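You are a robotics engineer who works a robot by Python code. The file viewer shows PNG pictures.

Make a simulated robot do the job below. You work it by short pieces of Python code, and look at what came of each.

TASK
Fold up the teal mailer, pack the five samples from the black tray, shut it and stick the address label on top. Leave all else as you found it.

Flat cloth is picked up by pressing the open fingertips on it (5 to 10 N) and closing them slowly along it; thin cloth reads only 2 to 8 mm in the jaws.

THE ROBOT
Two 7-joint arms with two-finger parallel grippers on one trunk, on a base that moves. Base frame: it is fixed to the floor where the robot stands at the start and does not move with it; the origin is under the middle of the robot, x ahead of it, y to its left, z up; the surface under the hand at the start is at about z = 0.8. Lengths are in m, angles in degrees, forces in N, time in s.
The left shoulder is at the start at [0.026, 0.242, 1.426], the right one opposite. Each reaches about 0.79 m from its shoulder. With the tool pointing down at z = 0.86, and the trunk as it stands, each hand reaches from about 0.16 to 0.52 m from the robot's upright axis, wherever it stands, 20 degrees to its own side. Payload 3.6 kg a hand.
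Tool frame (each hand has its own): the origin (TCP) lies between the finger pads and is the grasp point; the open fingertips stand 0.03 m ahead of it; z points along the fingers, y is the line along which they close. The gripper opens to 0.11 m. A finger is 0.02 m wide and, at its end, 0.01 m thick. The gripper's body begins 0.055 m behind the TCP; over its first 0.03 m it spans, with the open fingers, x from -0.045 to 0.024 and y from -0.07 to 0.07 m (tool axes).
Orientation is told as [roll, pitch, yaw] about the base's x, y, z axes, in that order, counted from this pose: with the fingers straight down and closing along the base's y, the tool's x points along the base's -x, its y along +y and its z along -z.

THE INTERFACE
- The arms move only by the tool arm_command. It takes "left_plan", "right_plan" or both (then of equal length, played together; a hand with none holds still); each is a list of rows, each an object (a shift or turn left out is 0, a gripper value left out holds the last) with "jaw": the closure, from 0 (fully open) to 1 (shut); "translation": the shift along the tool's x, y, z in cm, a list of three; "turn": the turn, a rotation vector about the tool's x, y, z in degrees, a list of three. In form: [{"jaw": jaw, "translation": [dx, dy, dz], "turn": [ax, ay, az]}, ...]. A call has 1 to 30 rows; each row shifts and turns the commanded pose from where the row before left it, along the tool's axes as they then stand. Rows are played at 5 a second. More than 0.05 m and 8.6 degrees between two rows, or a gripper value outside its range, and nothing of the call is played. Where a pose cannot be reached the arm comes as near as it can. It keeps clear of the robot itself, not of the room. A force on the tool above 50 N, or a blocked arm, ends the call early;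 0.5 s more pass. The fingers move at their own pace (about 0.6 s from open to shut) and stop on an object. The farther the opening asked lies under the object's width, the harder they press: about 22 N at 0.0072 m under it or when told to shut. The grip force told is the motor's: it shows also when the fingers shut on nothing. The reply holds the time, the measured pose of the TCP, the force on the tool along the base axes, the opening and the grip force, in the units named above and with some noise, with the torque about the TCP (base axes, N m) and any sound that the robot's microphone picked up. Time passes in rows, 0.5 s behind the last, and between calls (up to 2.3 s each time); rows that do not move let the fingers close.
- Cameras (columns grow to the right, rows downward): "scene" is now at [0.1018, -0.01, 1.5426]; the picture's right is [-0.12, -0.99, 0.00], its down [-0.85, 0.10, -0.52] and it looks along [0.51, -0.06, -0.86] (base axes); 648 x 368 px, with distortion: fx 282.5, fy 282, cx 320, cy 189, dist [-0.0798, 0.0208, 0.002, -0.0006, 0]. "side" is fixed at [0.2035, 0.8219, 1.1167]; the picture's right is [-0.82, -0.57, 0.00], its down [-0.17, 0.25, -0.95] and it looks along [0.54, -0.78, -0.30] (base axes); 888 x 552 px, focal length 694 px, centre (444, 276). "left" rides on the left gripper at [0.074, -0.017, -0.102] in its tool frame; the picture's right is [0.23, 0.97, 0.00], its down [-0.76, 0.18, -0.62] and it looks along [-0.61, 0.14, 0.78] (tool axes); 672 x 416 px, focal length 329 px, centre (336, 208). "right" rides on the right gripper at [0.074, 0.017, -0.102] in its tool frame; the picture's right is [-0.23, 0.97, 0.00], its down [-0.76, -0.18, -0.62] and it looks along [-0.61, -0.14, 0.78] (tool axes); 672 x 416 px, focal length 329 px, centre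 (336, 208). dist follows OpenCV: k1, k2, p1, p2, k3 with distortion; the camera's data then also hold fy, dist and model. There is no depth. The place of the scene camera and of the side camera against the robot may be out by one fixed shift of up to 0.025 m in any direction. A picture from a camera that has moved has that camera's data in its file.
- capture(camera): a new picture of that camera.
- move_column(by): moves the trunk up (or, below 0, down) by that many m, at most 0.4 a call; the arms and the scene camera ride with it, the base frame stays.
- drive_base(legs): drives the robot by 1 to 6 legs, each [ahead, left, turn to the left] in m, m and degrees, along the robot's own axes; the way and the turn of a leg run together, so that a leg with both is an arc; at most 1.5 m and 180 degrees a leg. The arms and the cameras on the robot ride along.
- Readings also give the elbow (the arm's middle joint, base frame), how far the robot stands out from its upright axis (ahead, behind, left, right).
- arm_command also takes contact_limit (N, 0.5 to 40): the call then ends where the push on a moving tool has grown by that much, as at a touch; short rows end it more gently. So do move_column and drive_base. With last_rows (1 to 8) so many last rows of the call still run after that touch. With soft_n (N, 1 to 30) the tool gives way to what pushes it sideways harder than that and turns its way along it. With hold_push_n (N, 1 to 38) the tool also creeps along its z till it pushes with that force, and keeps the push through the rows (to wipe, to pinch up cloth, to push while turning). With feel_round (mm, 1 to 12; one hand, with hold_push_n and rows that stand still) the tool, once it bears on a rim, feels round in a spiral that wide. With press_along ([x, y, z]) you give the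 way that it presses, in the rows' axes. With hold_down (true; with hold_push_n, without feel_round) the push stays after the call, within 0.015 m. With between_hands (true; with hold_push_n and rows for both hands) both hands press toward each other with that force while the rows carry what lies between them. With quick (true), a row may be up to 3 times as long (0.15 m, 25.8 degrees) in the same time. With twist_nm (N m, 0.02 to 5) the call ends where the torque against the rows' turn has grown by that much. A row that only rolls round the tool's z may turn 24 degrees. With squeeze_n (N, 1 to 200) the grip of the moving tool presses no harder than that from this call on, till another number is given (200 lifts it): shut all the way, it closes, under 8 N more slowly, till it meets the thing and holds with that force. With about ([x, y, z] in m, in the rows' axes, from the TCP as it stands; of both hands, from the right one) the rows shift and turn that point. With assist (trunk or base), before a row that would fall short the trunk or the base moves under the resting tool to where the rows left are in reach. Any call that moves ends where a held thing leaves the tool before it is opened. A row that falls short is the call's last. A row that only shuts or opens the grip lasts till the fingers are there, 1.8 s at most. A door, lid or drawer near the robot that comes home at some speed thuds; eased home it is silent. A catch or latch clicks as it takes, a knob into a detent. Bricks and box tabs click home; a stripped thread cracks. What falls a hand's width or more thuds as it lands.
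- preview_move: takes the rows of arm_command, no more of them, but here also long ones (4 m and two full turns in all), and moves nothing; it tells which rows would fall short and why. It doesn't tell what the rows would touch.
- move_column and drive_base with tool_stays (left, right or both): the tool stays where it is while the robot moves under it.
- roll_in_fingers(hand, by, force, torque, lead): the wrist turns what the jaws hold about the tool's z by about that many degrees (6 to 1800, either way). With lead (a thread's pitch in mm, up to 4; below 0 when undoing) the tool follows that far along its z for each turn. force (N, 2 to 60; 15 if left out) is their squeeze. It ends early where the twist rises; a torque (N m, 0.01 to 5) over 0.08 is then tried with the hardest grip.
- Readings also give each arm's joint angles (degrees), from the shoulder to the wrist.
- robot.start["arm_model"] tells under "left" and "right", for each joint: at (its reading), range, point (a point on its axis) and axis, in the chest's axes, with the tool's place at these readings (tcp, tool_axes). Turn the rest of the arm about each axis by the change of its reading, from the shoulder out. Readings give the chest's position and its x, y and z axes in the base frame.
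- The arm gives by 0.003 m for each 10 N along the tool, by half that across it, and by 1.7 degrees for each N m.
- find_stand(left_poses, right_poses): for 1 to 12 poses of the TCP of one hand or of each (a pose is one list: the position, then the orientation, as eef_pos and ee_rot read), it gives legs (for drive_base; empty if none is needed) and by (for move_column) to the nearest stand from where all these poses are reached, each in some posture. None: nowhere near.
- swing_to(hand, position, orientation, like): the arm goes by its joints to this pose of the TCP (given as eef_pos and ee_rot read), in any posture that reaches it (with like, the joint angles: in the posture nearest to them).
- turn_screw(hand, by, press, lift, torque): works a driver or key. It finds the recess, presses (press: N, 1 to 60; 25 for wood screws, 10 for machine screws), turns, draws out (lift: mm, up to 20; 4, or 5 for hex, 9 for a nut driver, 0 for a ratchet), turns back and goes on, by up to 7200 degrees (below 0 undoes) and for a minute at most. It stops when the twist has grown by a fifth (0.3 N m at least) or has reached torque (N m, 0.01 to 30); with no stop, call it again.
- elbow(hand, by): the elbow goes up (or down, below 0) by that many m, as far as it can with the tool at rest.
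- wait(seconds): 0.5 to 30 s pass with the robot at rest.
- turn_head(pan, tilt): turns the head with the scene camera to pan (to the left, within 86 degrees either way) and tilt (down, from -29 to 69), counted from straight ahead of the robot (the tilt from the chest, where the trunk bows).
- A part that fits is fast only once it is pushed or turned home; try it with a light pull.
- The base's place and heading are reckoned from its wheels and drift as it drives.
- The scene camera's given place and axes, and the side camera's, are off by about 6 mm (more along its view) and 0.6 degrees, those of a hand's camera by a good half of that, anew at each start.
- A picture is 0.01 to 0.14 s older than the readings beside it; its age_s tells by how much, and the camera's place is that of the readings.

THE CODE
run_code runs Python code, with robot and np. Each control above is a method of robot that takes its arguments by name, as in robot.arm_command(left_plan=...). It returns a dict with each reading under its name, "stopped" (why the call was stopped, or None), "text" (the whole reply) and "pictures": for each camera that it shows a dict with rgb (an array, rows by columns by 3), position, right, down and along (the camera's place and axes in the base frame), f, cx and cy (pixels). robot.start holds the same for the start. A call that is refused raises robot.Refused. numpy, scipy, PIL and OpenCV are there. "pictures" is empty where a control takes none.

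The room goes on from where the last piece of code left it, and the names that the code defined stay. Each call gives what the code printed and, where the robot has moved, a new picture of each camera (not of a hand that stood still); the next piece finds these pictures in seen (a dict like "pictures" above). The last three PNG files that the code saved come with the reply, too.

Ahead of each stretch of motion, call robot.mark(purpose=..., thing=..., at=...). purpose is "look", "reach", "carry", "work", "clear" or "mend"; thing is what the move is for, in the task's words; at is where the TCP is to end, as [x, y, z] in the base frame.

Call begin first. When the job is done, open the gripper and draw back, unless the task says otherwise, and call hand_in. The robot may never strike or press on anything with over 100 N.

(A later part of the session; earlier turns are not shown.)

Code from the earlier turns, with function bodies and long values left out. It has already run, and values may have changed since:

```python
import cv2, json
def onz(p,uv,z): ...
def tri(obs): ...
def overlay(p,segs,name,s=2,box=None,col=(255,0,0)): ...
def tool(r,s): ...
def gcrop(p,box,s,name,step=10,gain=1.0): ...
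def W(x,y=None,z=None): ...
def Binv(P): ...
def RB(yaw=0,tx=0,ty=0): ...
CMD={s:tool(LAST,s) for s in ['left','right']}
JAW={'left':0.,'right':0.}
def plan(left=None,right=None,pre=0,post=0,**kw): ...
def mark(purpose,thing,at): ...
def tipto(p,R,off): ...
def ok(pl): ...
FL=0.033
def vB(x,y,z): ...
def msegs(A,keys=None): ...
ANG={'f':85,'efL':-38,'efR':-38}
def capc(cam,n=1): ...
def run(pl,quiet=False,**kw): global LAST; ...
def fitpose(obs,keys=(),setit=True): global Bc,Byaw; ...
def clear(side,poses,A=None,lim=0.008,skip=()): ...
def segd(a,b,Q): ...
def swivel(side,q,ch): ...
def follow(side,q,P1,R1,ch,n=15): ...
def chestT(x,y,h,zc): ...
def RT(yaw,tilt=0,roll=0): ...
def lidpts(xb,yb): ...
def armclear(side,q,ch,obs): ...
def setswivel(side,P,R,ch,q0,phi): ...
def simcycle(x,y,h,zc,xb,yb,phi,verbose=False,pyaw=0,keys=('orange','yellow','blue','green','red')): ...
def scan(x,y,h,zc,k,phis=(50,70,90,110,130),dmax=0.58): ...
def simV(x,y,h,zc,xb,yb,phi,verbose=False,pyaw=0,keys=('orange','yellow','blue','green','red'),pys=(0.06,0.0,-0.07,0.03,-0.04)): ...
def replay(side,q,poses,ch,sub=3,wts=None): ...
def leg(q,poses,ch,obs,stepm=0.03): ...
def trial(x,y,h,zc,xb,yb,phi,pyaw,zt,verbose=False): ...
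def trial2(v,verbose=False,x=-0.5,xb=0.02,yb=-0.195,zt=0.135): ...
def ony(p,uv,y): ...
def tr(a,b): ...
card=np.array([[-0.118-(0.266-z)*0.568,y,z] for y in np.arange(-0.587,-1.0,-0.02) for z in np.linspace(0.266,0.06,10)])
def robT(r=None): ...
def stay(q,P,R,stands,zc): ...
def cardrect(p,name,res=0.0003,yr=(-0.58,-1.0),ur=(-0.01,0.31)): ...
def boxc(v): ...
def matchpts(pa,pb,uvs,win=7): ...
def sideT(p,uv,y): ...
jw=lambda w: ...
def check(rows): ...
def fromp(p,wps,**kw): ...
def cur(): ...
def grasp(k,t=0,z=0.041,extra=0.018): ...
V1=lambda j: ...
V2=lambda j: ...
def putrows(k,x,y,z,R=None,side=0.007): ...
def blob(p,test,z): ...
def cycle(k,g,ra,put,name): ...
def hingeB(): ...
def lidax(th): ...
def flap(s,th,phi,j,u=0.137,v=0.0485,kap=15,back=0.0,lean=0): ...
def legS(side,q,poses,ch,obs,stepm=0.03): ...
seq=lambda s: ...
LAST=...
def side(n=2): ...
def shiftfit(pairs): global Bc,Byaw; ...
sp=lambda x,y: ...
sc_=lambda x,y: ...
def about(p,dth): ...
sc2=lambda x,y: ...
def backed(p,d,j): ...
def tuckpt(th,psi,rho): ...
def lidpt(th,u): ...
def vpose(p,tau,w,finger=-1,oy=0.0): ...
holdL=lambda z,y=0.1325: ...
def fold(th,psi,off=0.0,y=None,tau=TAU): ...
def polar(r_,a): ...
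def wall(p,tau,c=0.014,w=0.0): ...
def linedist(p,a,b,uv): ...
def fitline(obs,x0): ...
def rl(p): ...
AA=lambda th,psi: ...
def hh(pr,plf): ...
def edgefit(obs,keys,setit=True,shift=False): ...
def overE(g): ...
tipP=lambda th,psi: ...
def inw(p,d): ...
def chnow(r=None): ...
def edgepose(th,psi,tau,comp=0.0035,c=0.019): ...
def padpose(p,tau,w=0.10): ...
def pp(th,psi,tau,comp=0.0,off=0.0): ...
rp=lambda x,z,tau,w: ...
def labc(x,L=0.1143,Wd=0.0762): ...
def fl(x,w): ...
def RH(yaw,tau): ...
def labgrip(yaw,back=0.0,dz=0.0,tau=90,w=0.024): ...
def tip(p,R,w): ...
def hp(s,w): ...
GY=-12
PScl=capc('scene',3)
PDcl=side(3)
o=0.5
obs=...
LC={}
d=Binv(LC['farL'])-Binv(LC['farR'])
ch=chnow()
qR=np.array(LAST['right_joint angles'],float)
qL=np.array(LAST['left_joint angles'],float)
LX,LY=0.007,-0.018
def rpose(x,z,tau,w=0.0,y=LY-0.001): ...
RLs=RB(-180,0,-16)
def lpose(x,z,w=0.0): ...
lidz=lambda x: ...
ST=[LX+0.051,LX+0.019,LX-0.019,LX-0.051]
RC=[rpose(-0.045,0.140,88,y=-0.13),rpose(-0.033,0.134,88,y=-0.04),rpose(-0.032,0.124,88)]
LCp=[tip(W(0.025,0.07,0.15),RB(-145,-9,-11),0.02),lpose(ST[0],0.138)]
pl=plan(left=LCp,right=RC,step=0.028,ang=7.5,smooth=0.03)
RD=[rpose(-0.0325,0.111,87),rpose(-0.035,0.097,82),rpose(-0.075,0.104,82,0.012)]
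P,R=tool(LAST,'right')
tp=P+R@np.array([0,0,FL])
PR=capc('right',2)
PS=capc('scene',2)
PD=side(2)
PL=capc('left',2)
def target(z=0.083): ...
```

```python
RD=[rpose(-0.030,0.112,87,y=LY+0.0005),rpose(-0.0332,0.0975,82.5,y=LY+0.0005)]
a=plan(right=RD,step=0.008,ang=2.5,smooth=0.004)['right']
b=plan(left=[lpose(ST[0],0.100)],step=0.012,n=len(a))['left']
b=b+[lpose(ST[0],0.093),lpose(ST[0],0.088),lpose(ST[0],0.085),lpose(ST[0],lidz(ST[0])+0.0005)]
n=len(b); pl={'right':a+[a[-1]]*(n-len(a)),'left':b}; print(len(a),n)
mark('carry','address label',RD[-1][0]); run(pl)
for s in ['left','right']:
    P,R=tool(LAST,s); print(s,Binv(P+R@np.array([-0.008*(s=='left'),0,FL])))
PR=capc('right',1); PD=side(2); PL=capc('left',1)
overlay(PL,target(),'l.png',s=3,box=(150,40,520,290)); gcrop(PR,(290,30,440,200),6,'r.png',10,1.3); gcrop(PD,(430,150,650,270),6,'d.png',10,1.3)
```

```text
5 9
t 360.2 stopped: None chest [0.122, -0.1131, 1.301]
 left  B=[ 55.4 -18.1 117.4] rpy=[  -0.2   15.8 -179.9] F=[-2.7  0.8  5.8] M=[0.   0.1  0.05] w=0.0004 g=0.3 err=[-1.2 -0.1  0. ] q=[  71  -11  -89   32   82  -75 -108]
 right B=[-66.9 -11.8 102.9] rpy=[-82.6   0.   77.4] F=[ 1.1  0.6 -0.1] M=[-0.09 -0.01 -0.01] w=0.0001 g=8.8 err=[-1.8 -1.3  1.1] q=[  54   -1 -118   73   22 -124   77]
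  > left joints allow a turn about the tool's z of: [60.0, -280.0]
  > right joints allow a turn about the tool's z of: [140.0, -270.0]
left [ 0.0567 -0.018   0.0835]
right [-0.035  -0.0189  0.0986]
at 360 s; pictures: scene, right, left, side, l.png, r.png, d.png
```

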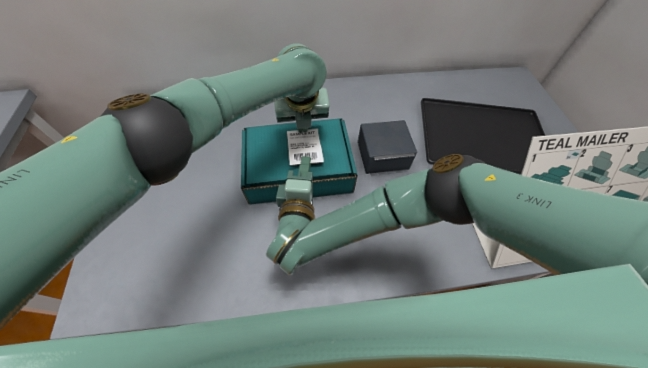

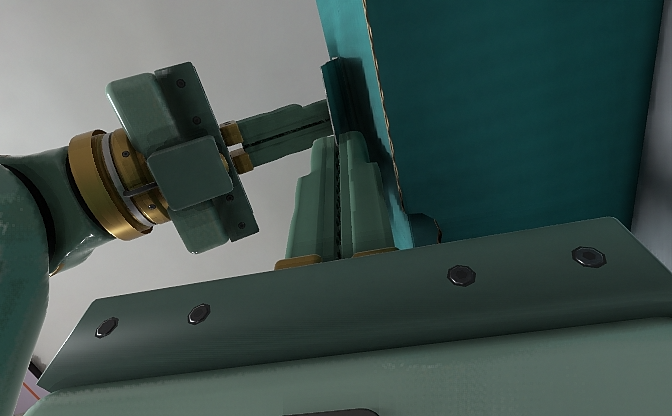

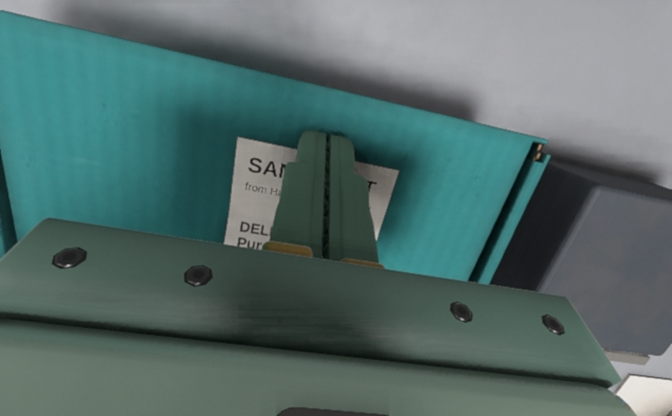

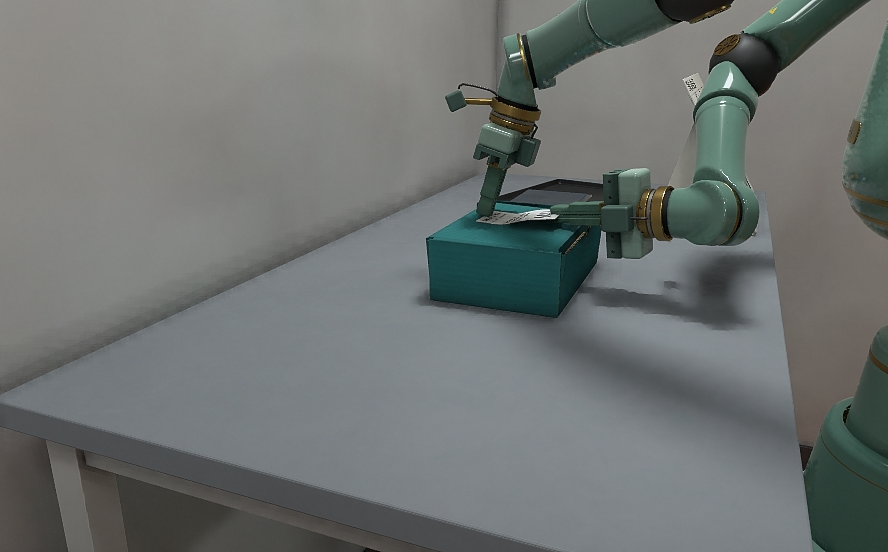

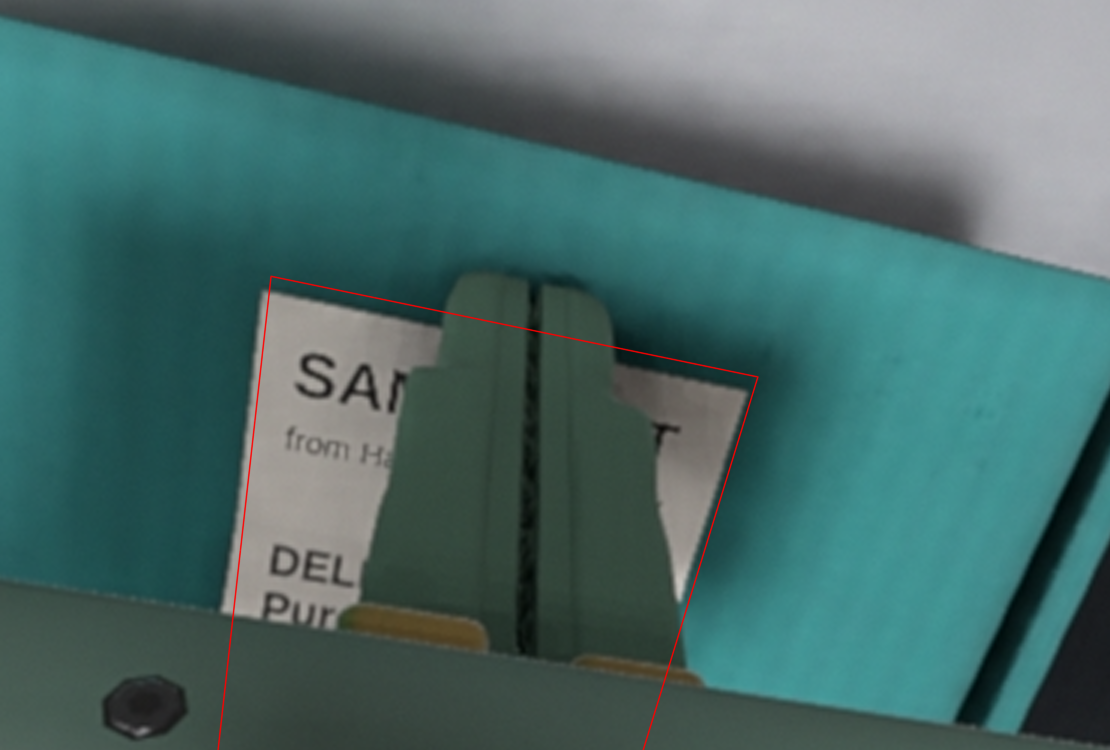

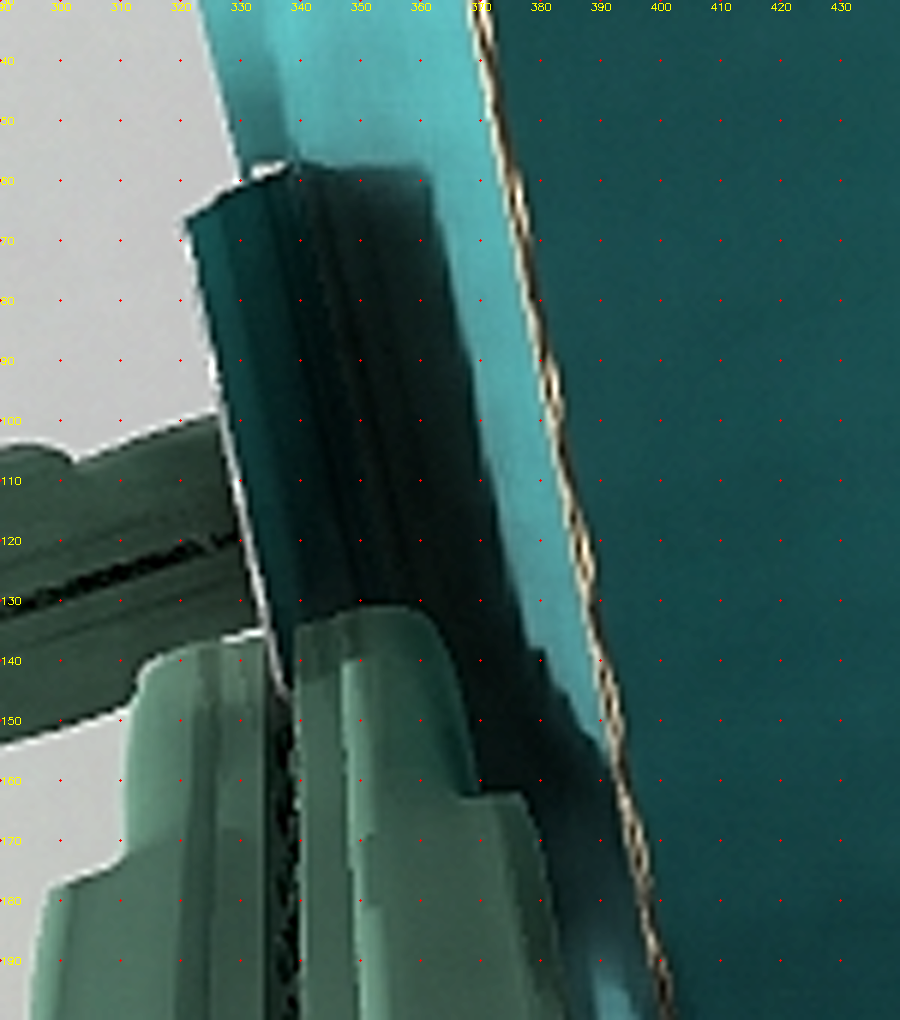

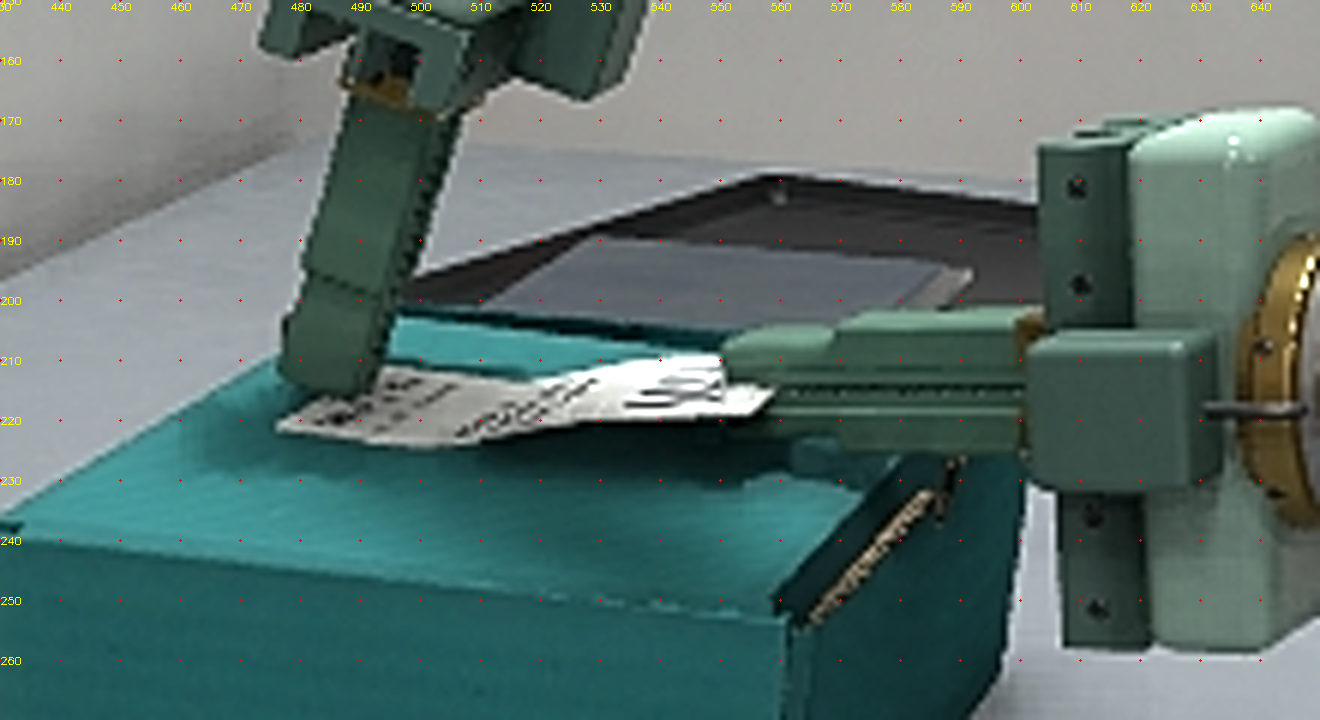

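```python
z0=lidz(ST[0])+0.0005; y_=LY+0.0005
L=[lpose(ST[0],z0,0.015),lpose(ST[0],z0,0.032),lpose(ST[0],z0,0.048)]+[lpose(ST[0],z0,0.048)]*4
Rr=[rpose(-0.0332,0.0975,82.5,0,y_),rpose(-0.0332,0.0985,82.5,0.009,y_),rpose(-0.0332,0.099,82.5,0.009,y_),rpose(-0.037,0.099,82.5,0.009,y_),rpose(-0.047,0.100,82.5,0.009,y_),rpose(-0.061,0.102,82.5,0.009,y_),rpose(-0.069,0.104,82.5,0.009,y_)]
mark('work','address label (press it on, slide the holding fingers out)',L[-1][0]); run({'left':L,'right':Rr})
PR=capc('right',1); PD=side(2); PL=capc('left',1)
overlay(PL,target(),'l.png',s=3,box=(150,40,520,290)); gcrop(PR,(270,30,440,200),6,'r.png',10,1.3); gcrop(PD,(430,150,650,270),6,'d.png',10,1.3)
```

```text
t 362.9 stopped: None chest [0.1213, -0.1142, 1.3013]
 left  B=[ 56.8 -20.  119.3] rpy=[  -0.2   15.7 -179.9] F=[ 0.3 -0.3  1.2] M=[-0.04 -0.04 -0.01] w=0.0484 g=0.0 err=[ 0.2 -2.   1.9] q=[  71  -11  -89   32   82  -75 -108]
 right B=[-103.2  -12.   109. ] rpy=[-82.5  -0.1  77.3] F=[ 0.4 -1.3 -0.3] M=[-0.03 -0.   -0.04] w=0.0087 g=0.1 err=[-2.2 -1.5  0.7] q=[  49    2 -114   80   20 -133   78]
  > left joints allow a turn about the tool's z of: [60.0, -280.0]
  > right joints allow a turn about the tool's z of: [140.0, -280.0]
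at 363 s; pictures: scene, right, left, side, l.png, r.png, d.png
```

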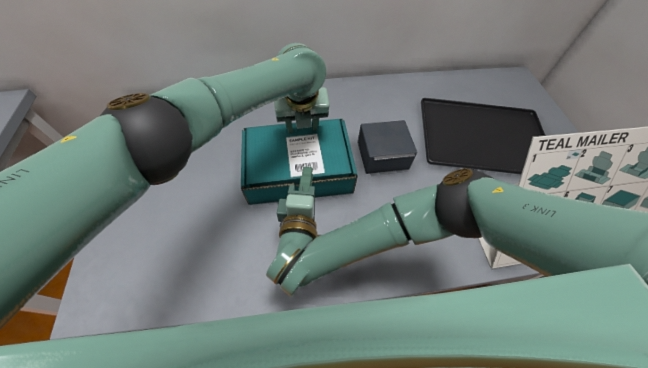

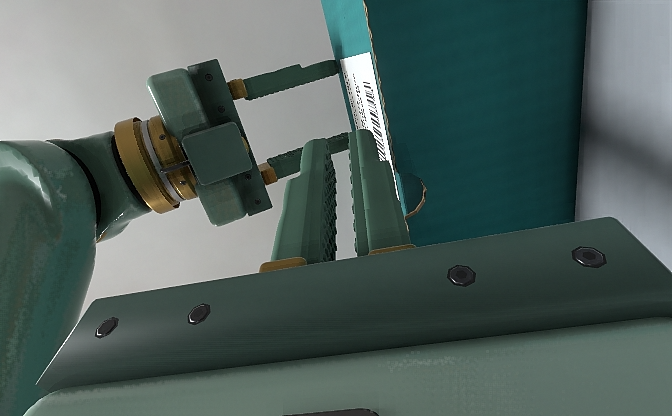

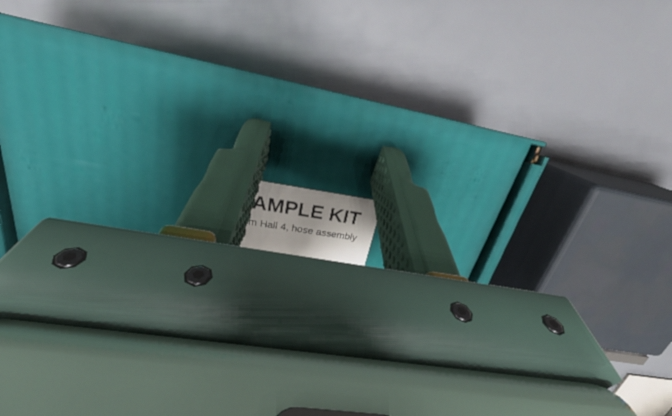

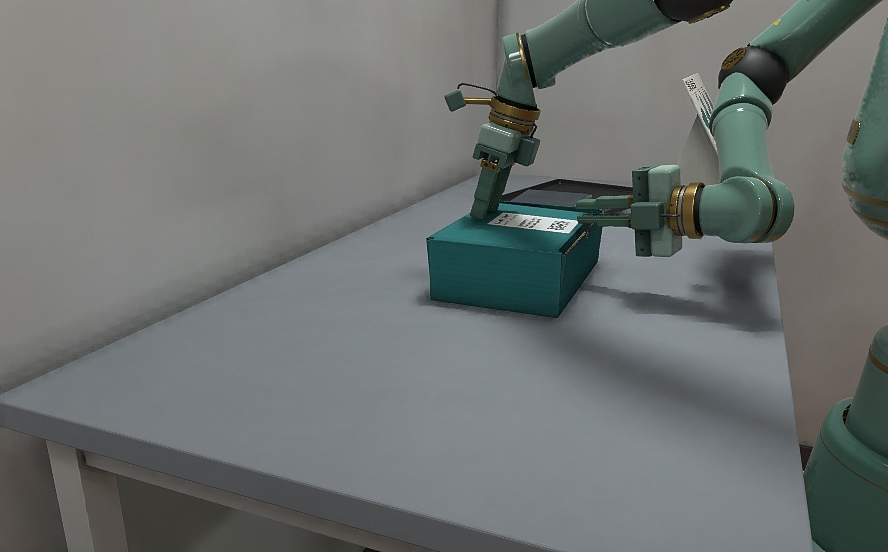

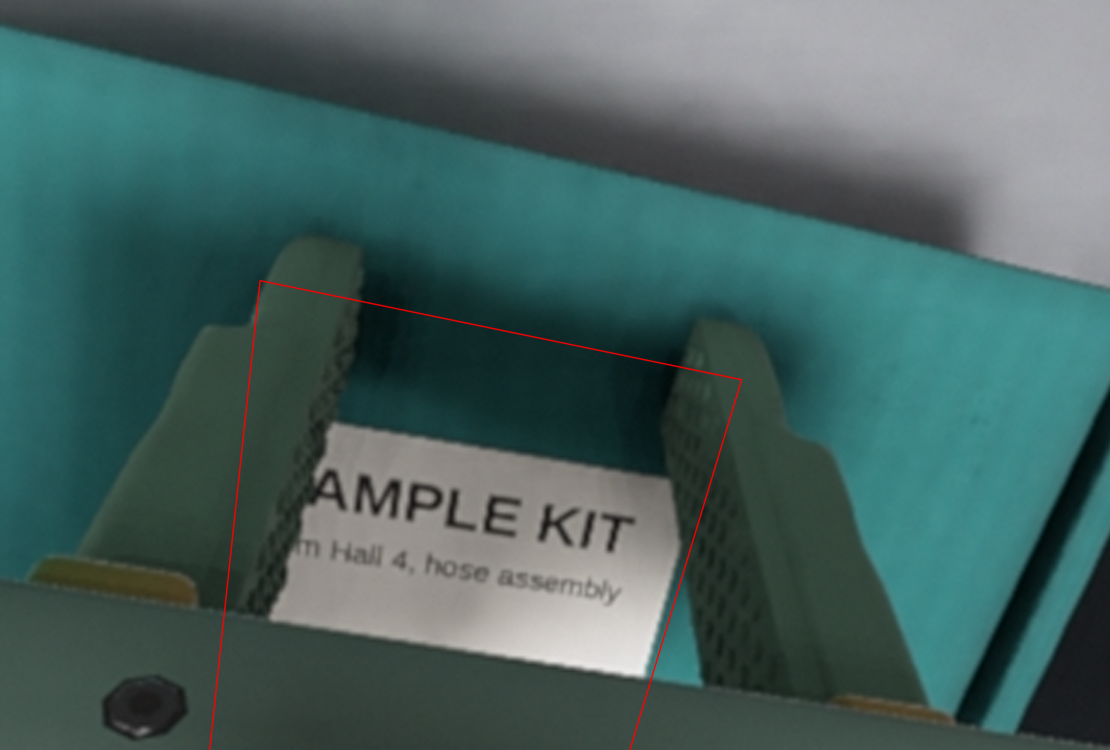

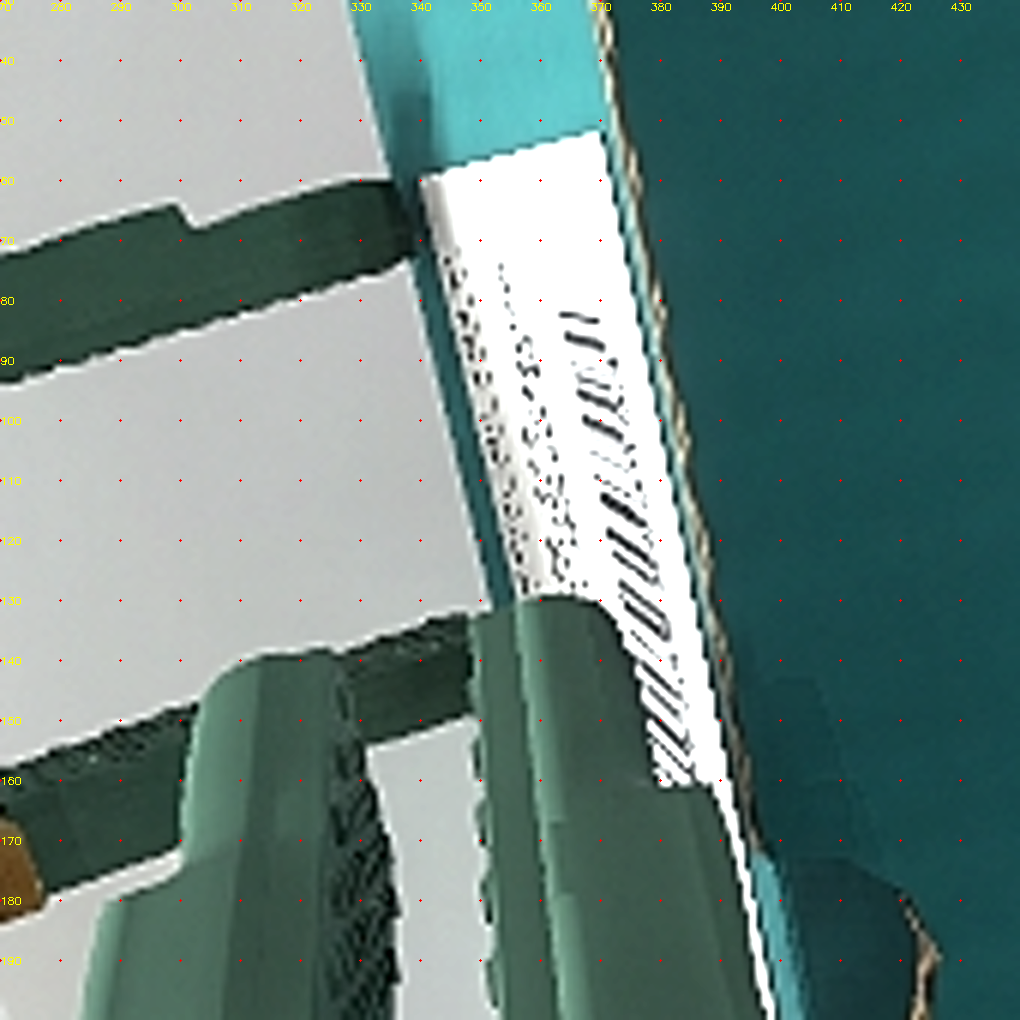

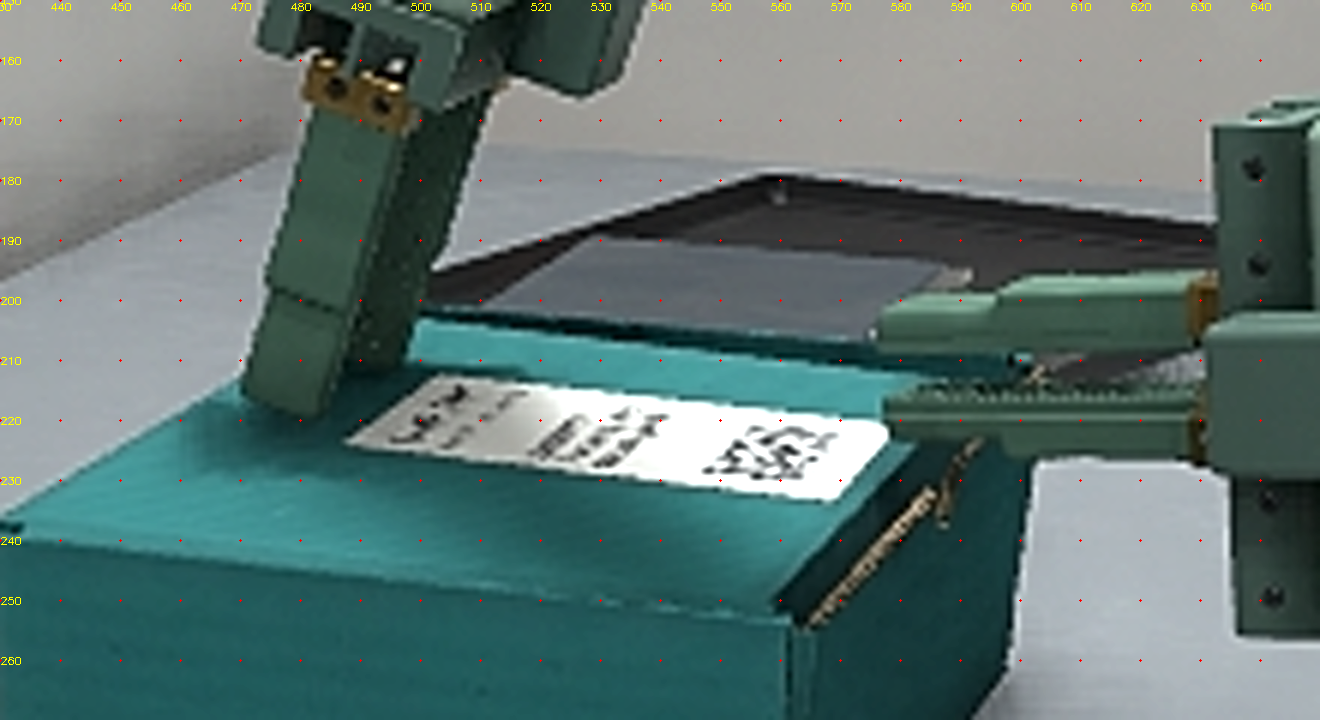

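```python
PR=capc('right',2); PD=side(3); PL=capc('left',2); PS=capc('scene',3)
gcrop(PS,(270,115,345,195),14,'s.png',5,1.0); gcrop(PL,(220,150,420,280),6,'l.png',10,1.2); gcrop(PD,(475,200,600,245),11,'d.png',5,1.0)
```

```text
at 363 s; pictures: s.png, l.png, d.png
```

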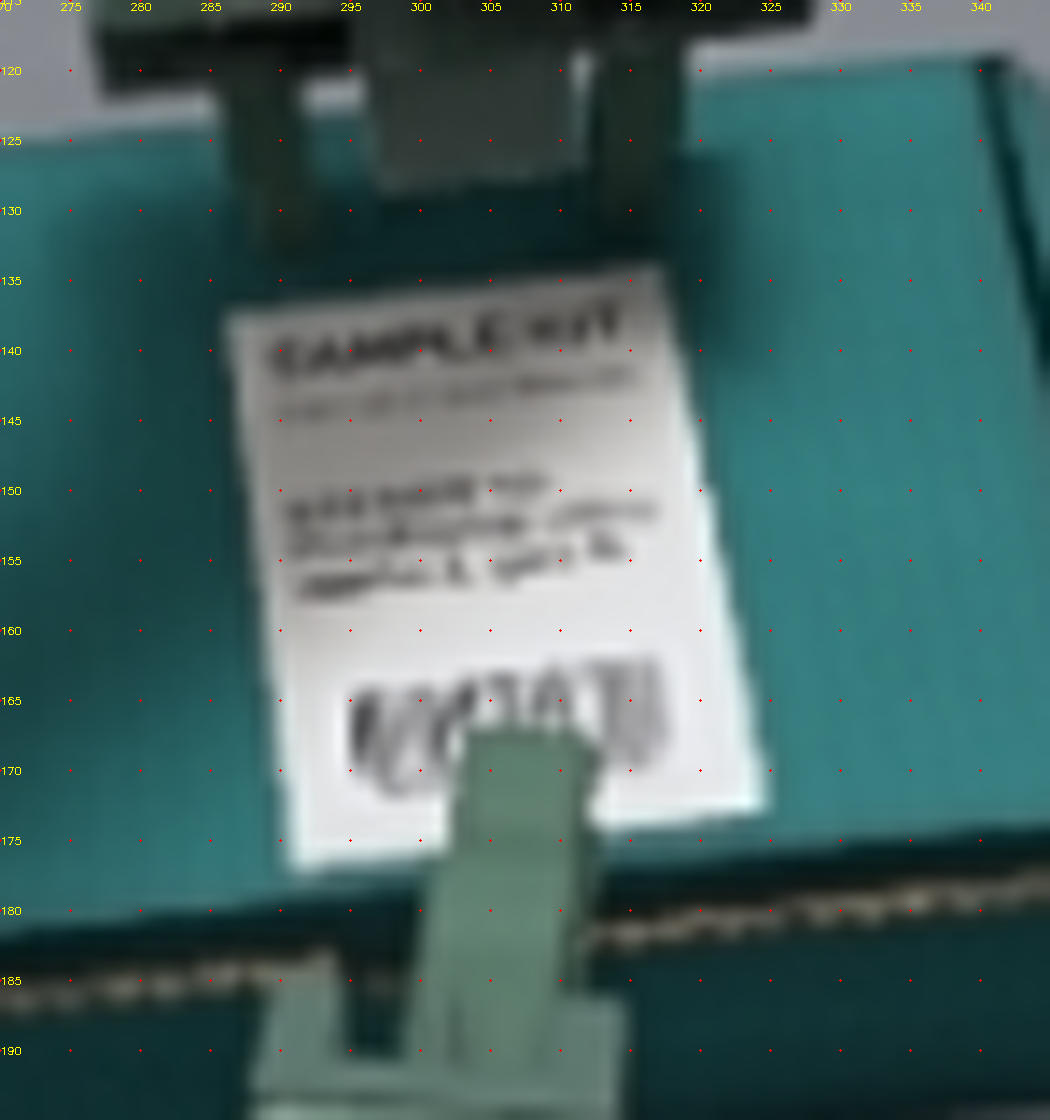

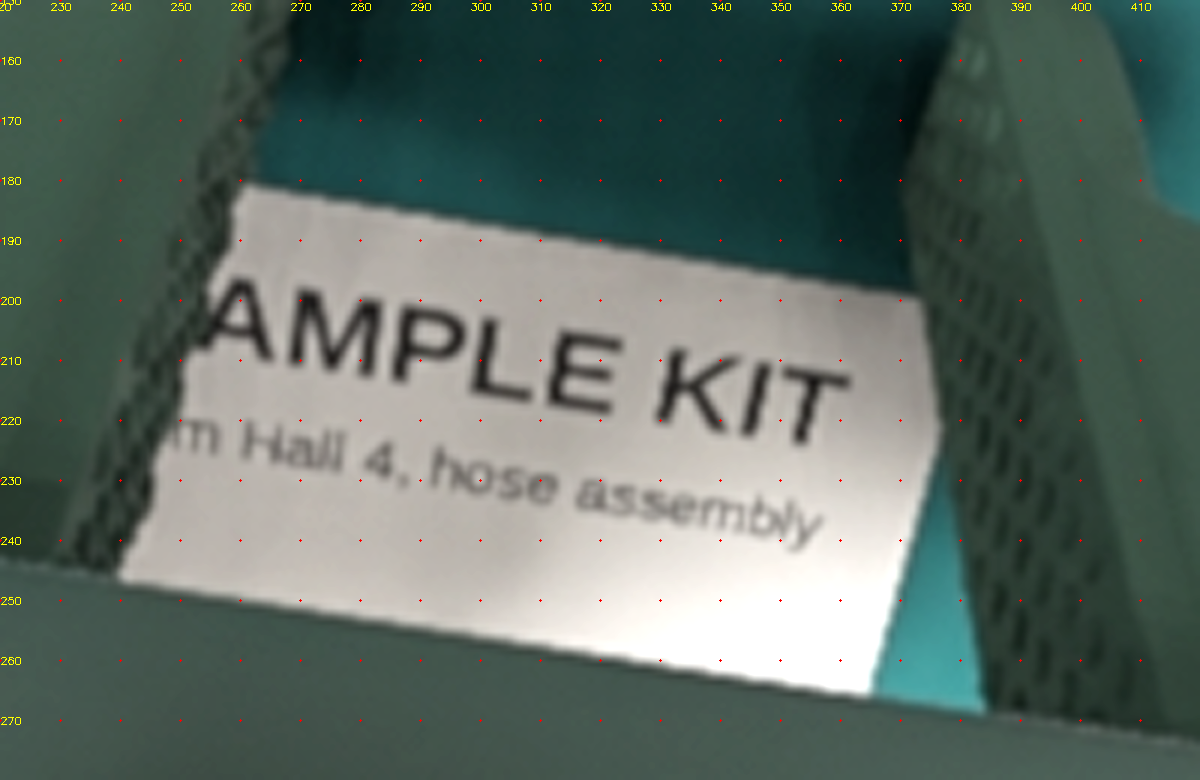

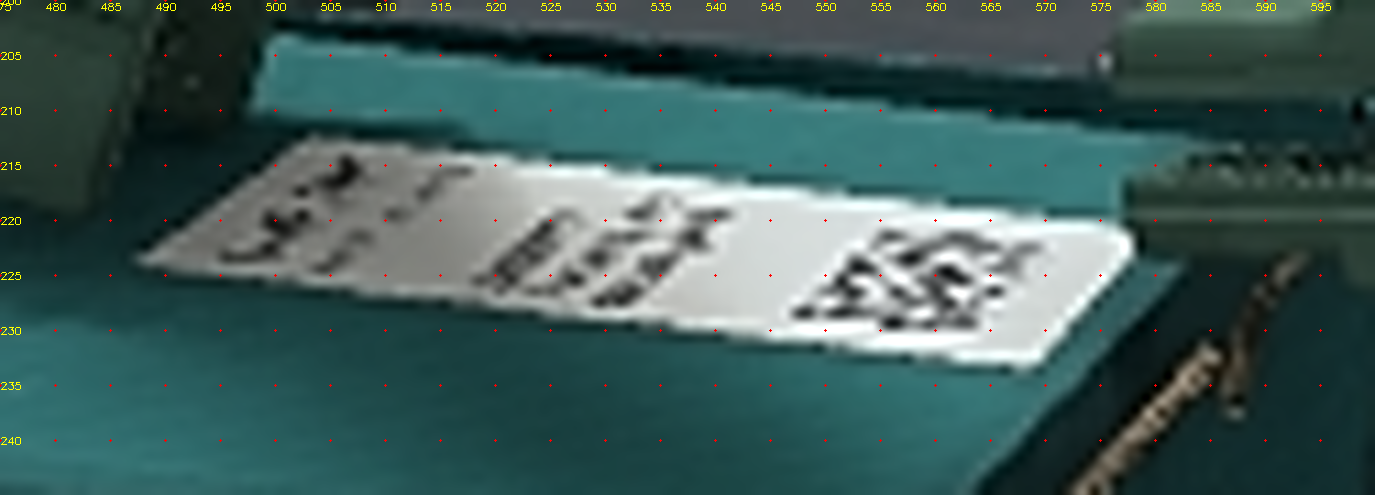

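```python
def onlid(p,uv,dz=0.0005):
    z=0.083
    for _ in range(3): b=Binv(onz(p,np.array(uv)-0.5,0.797+z)); z=0.0845-(0.092-b[0])*0.025+dz
    return np.round(b,4)
c=[onlid(PS,uv) for uv in [(285.7,137.3),(317.3,133.8),(324.8,172.7),(290.8,177.2)]]; print(c,np.mean(c,0))
print('left cam',[onlid(PL,uv) for uv in [(262,180.7),(372,199.3),(376,226),(365,265.5)]])
print('lid front (scene)',onlid(PS,(290,179.7)),onlid(PS,(325,175.7)))
```

```text
[array([0.049 , 0.0252, 0.0839]), array([ 0.05  , -0.0528,  0.0839]), array([-0.0653, -0.0554,  0.0811]), array([-0.0674,  0.0217,  0.081 ])] [-0.0084 -0.0153  0.0825]
left cam [array([0.0446, 0.0061, 0.0838]), array([ 0.0456, -0.0482,  0.0838]), array([ 0.0315, -0.0543,  0.0835]), array([ 0.0069, -0.0549,  0.0829])]
lid front (scene) [-0.0737  0.024   0.0809] [-0.0733 -0.0548  0.0809]
at 363 s; pictures: none, as the robot has not moved
```

```python
LY=-0.017
mark('mend','address label (slide it back to its place)',lpose(0.045,0.084)[0])
run(plan(left=[lpose(0.056,0.090,0.046),lpose(0.032,0.091,0.036),lpose(0.028,0.0865,0.036)],step=0.01,smooth=0.003))
P,R=tool(LAST,'left'); print(Binv(P+R@np.array([-0.008,0,FL])))
c0=CMD['left']; j=JAW['left']
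rows=[(c0[0],c0[1],j)]*5+[(c0[0]+vB(d,0,0),c0[1],j) for d in (0.002,0.005,0.008)]
run({'left':rows},hold_push_n=2)
P,R=tool(LAST,'left'); print(Binv(P+R@np.array([-0.008,0,FL])))
PS=capc('scene',2); PL=capc('left',1); PD=side(2)
gcrop(PS,(235,110,365,210),9,'s.png',5,1.0); overlay(PL,target()+msegs(ANG,['lid']),'l.png',s=2); gcrop(PD,(430,150,650,270),6,'d.png',10,1.3)
```

```text
t 364.8 stopped: None chest [0.1214, -0.1143, 1.3012]
 left  B=[ 25.9 -16.9 118. ] rpy=[  -0.2   15.7 -179.9] F=[ 0.5 -0.   0.4] M=[0.   0.02 0.01] w=0.0365 g=0.0 err=[-0.7  0.1 -2.4] q=[ 71  -3 -91  50  80 -80 -95]
 right B=[-103.   -11.9  108.9] rpy=[-82.5   0.   77.3] F=[-0.6  0.  -0.4] M=[ 0.02 -0.05 -0.02] w=0.0087 g=0.0 err=[-2.  -1.5  0.6] q=[  49    2 -114   80   20 -133   78]
  > left joints allow a turn about the tool's z of: [70.0, -270.0]
[ 0.0271 -0.0168  0.0841]
t 366.8 stopped: None chest [0.1215, -0.1142, 1.3012]
 left  B=[ 33.9 -18.6 117.4] rpy=[  -0.2   15.7 -179.9] F=[-0.1 -0.5 -0.7] M=[-0.   -0.02 -0.01] w=0.0365 g=0.0 err=[-0.7 -1.6 -3. ] q=[ 71  -5 -90  46  80 -79 -98]
 right B=[-102.9  -11.8  108.9] rpy=[-82.5   0.   77.3] F=[ 0.9 -0.2 -0.1] M=[ 0.02 -0.01  0.02] w=0.0087 g=0.1 err=[-2.  -1.4  0.6] q=[  49    2 -114   80   20 -133   78]
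  > left joints allow a turn about the tool's z of: [70.0, -290.0]
[ 0.0351 -0.0185  0.0835]
at 367 s; pictures: scene, left, side, s.png, l.png, d.png
```

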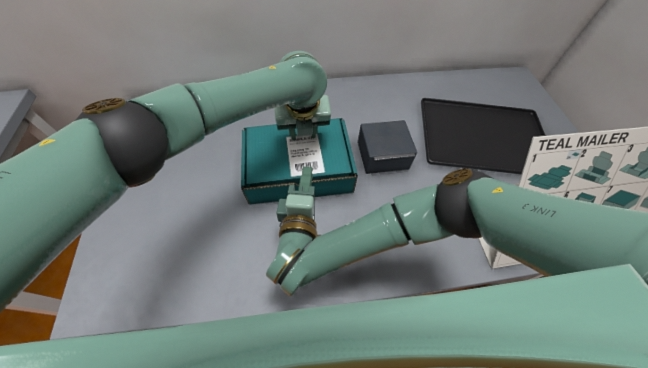

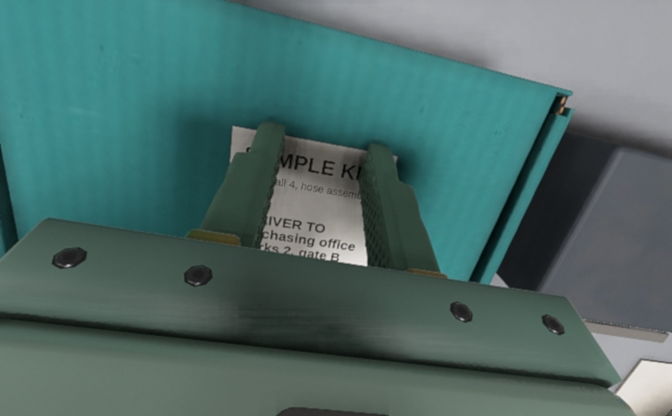

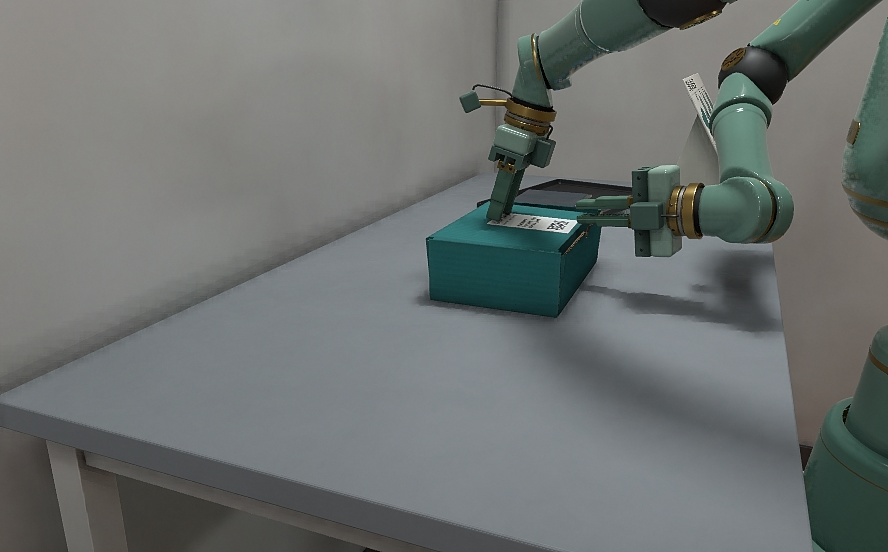

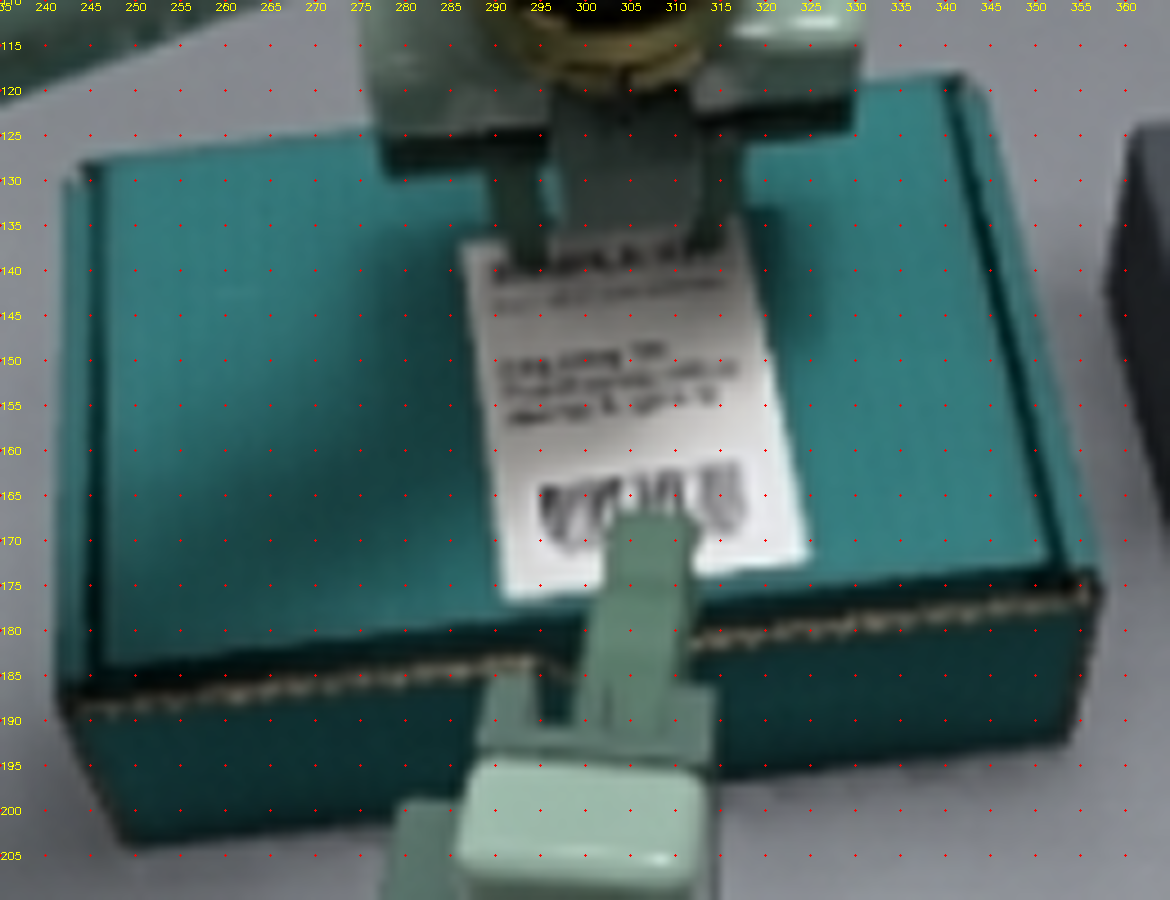

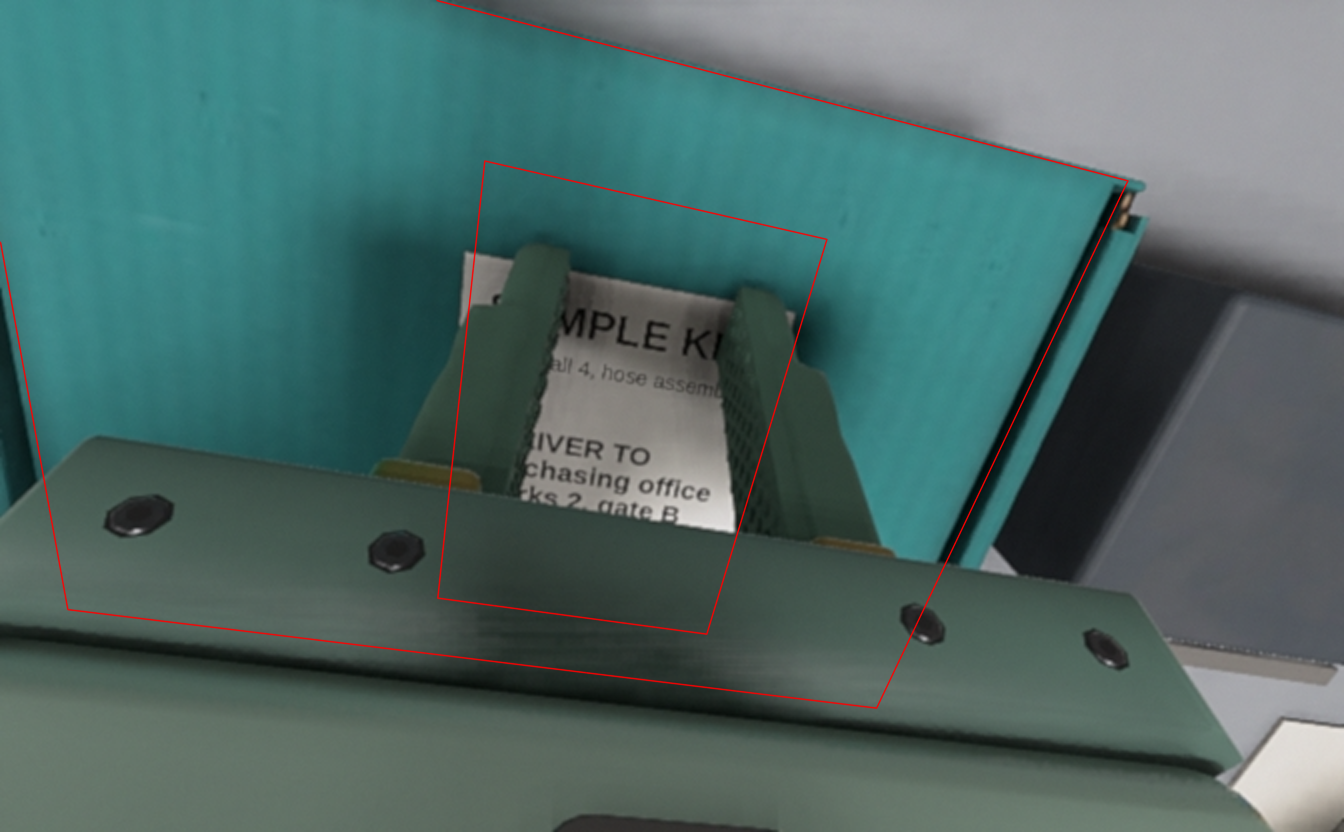

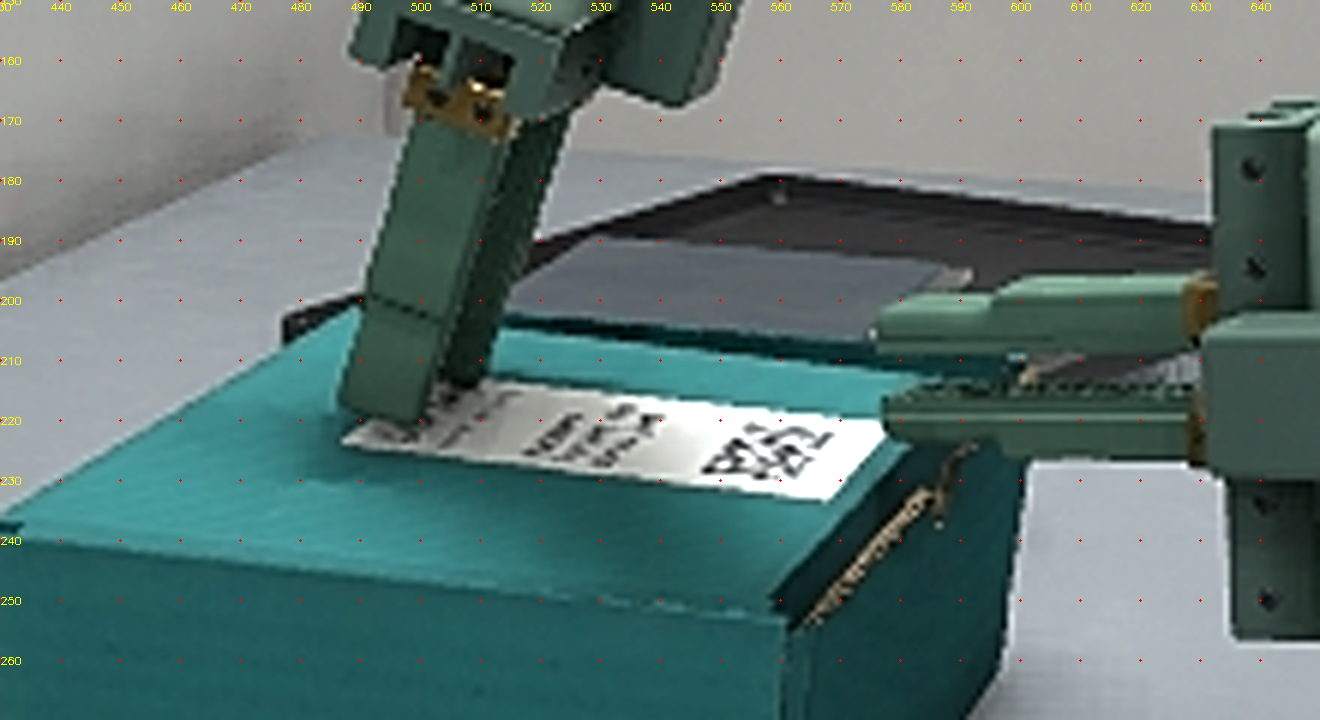

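```python
def shift(a,b,box):
    A=cv2.cvtColor(a['rgb'][box[1]:box[3],box[0]:box[2]],cv2.COLOR_RGB2GRAY).astype(np.float32); B=cv2.cvtColor(b['rgb'][box[1]:box[3],box[0]:box[2]],cv2.COLOR_RGB2GRAY).astype(np.float32)
    M=np.eye(2,3,dtype=np.float32); cc,M=cv2.findTransformECC(A,B,M,cv2.MOTION_TRANSLATION,(3,100,1e-5),None,3); return np.round(M[:,2],2),round(cc,3)
PD=side(4); PS=capc('scene',4)
print('side, box near-left bottom',shift(PDcl,PD,(535,295,580,325)),'far-left bottom',shift(PDcl,PD,(420,280,450,310)))
print('scene, box corners',shift(PScl,PS,(238,180,262,208)),shift(PScl,PS,(340,168,360,197)),'dispenser',shift(PScl,PS,(358,150,372,178)))
gcrop(PS,(270,115,345,195),14,'s.png',5,1.0)
```

```text
side, box near-left bottom (array([-0.94,  0.24], dtype=float32), 0.931) far-left bottom (array([-0.24, -0.28], dtype=float32), 0.972)
scene, box corners (array([ 0.44, -0.38], dtype=float32), 0.886) (array([ 0.01, -0.23], dtype=float32), 0.992) dispenser (array([-0.03, -0.1 ], dtype=float32), 0.996)
at 367 s; pictures: s.png
```

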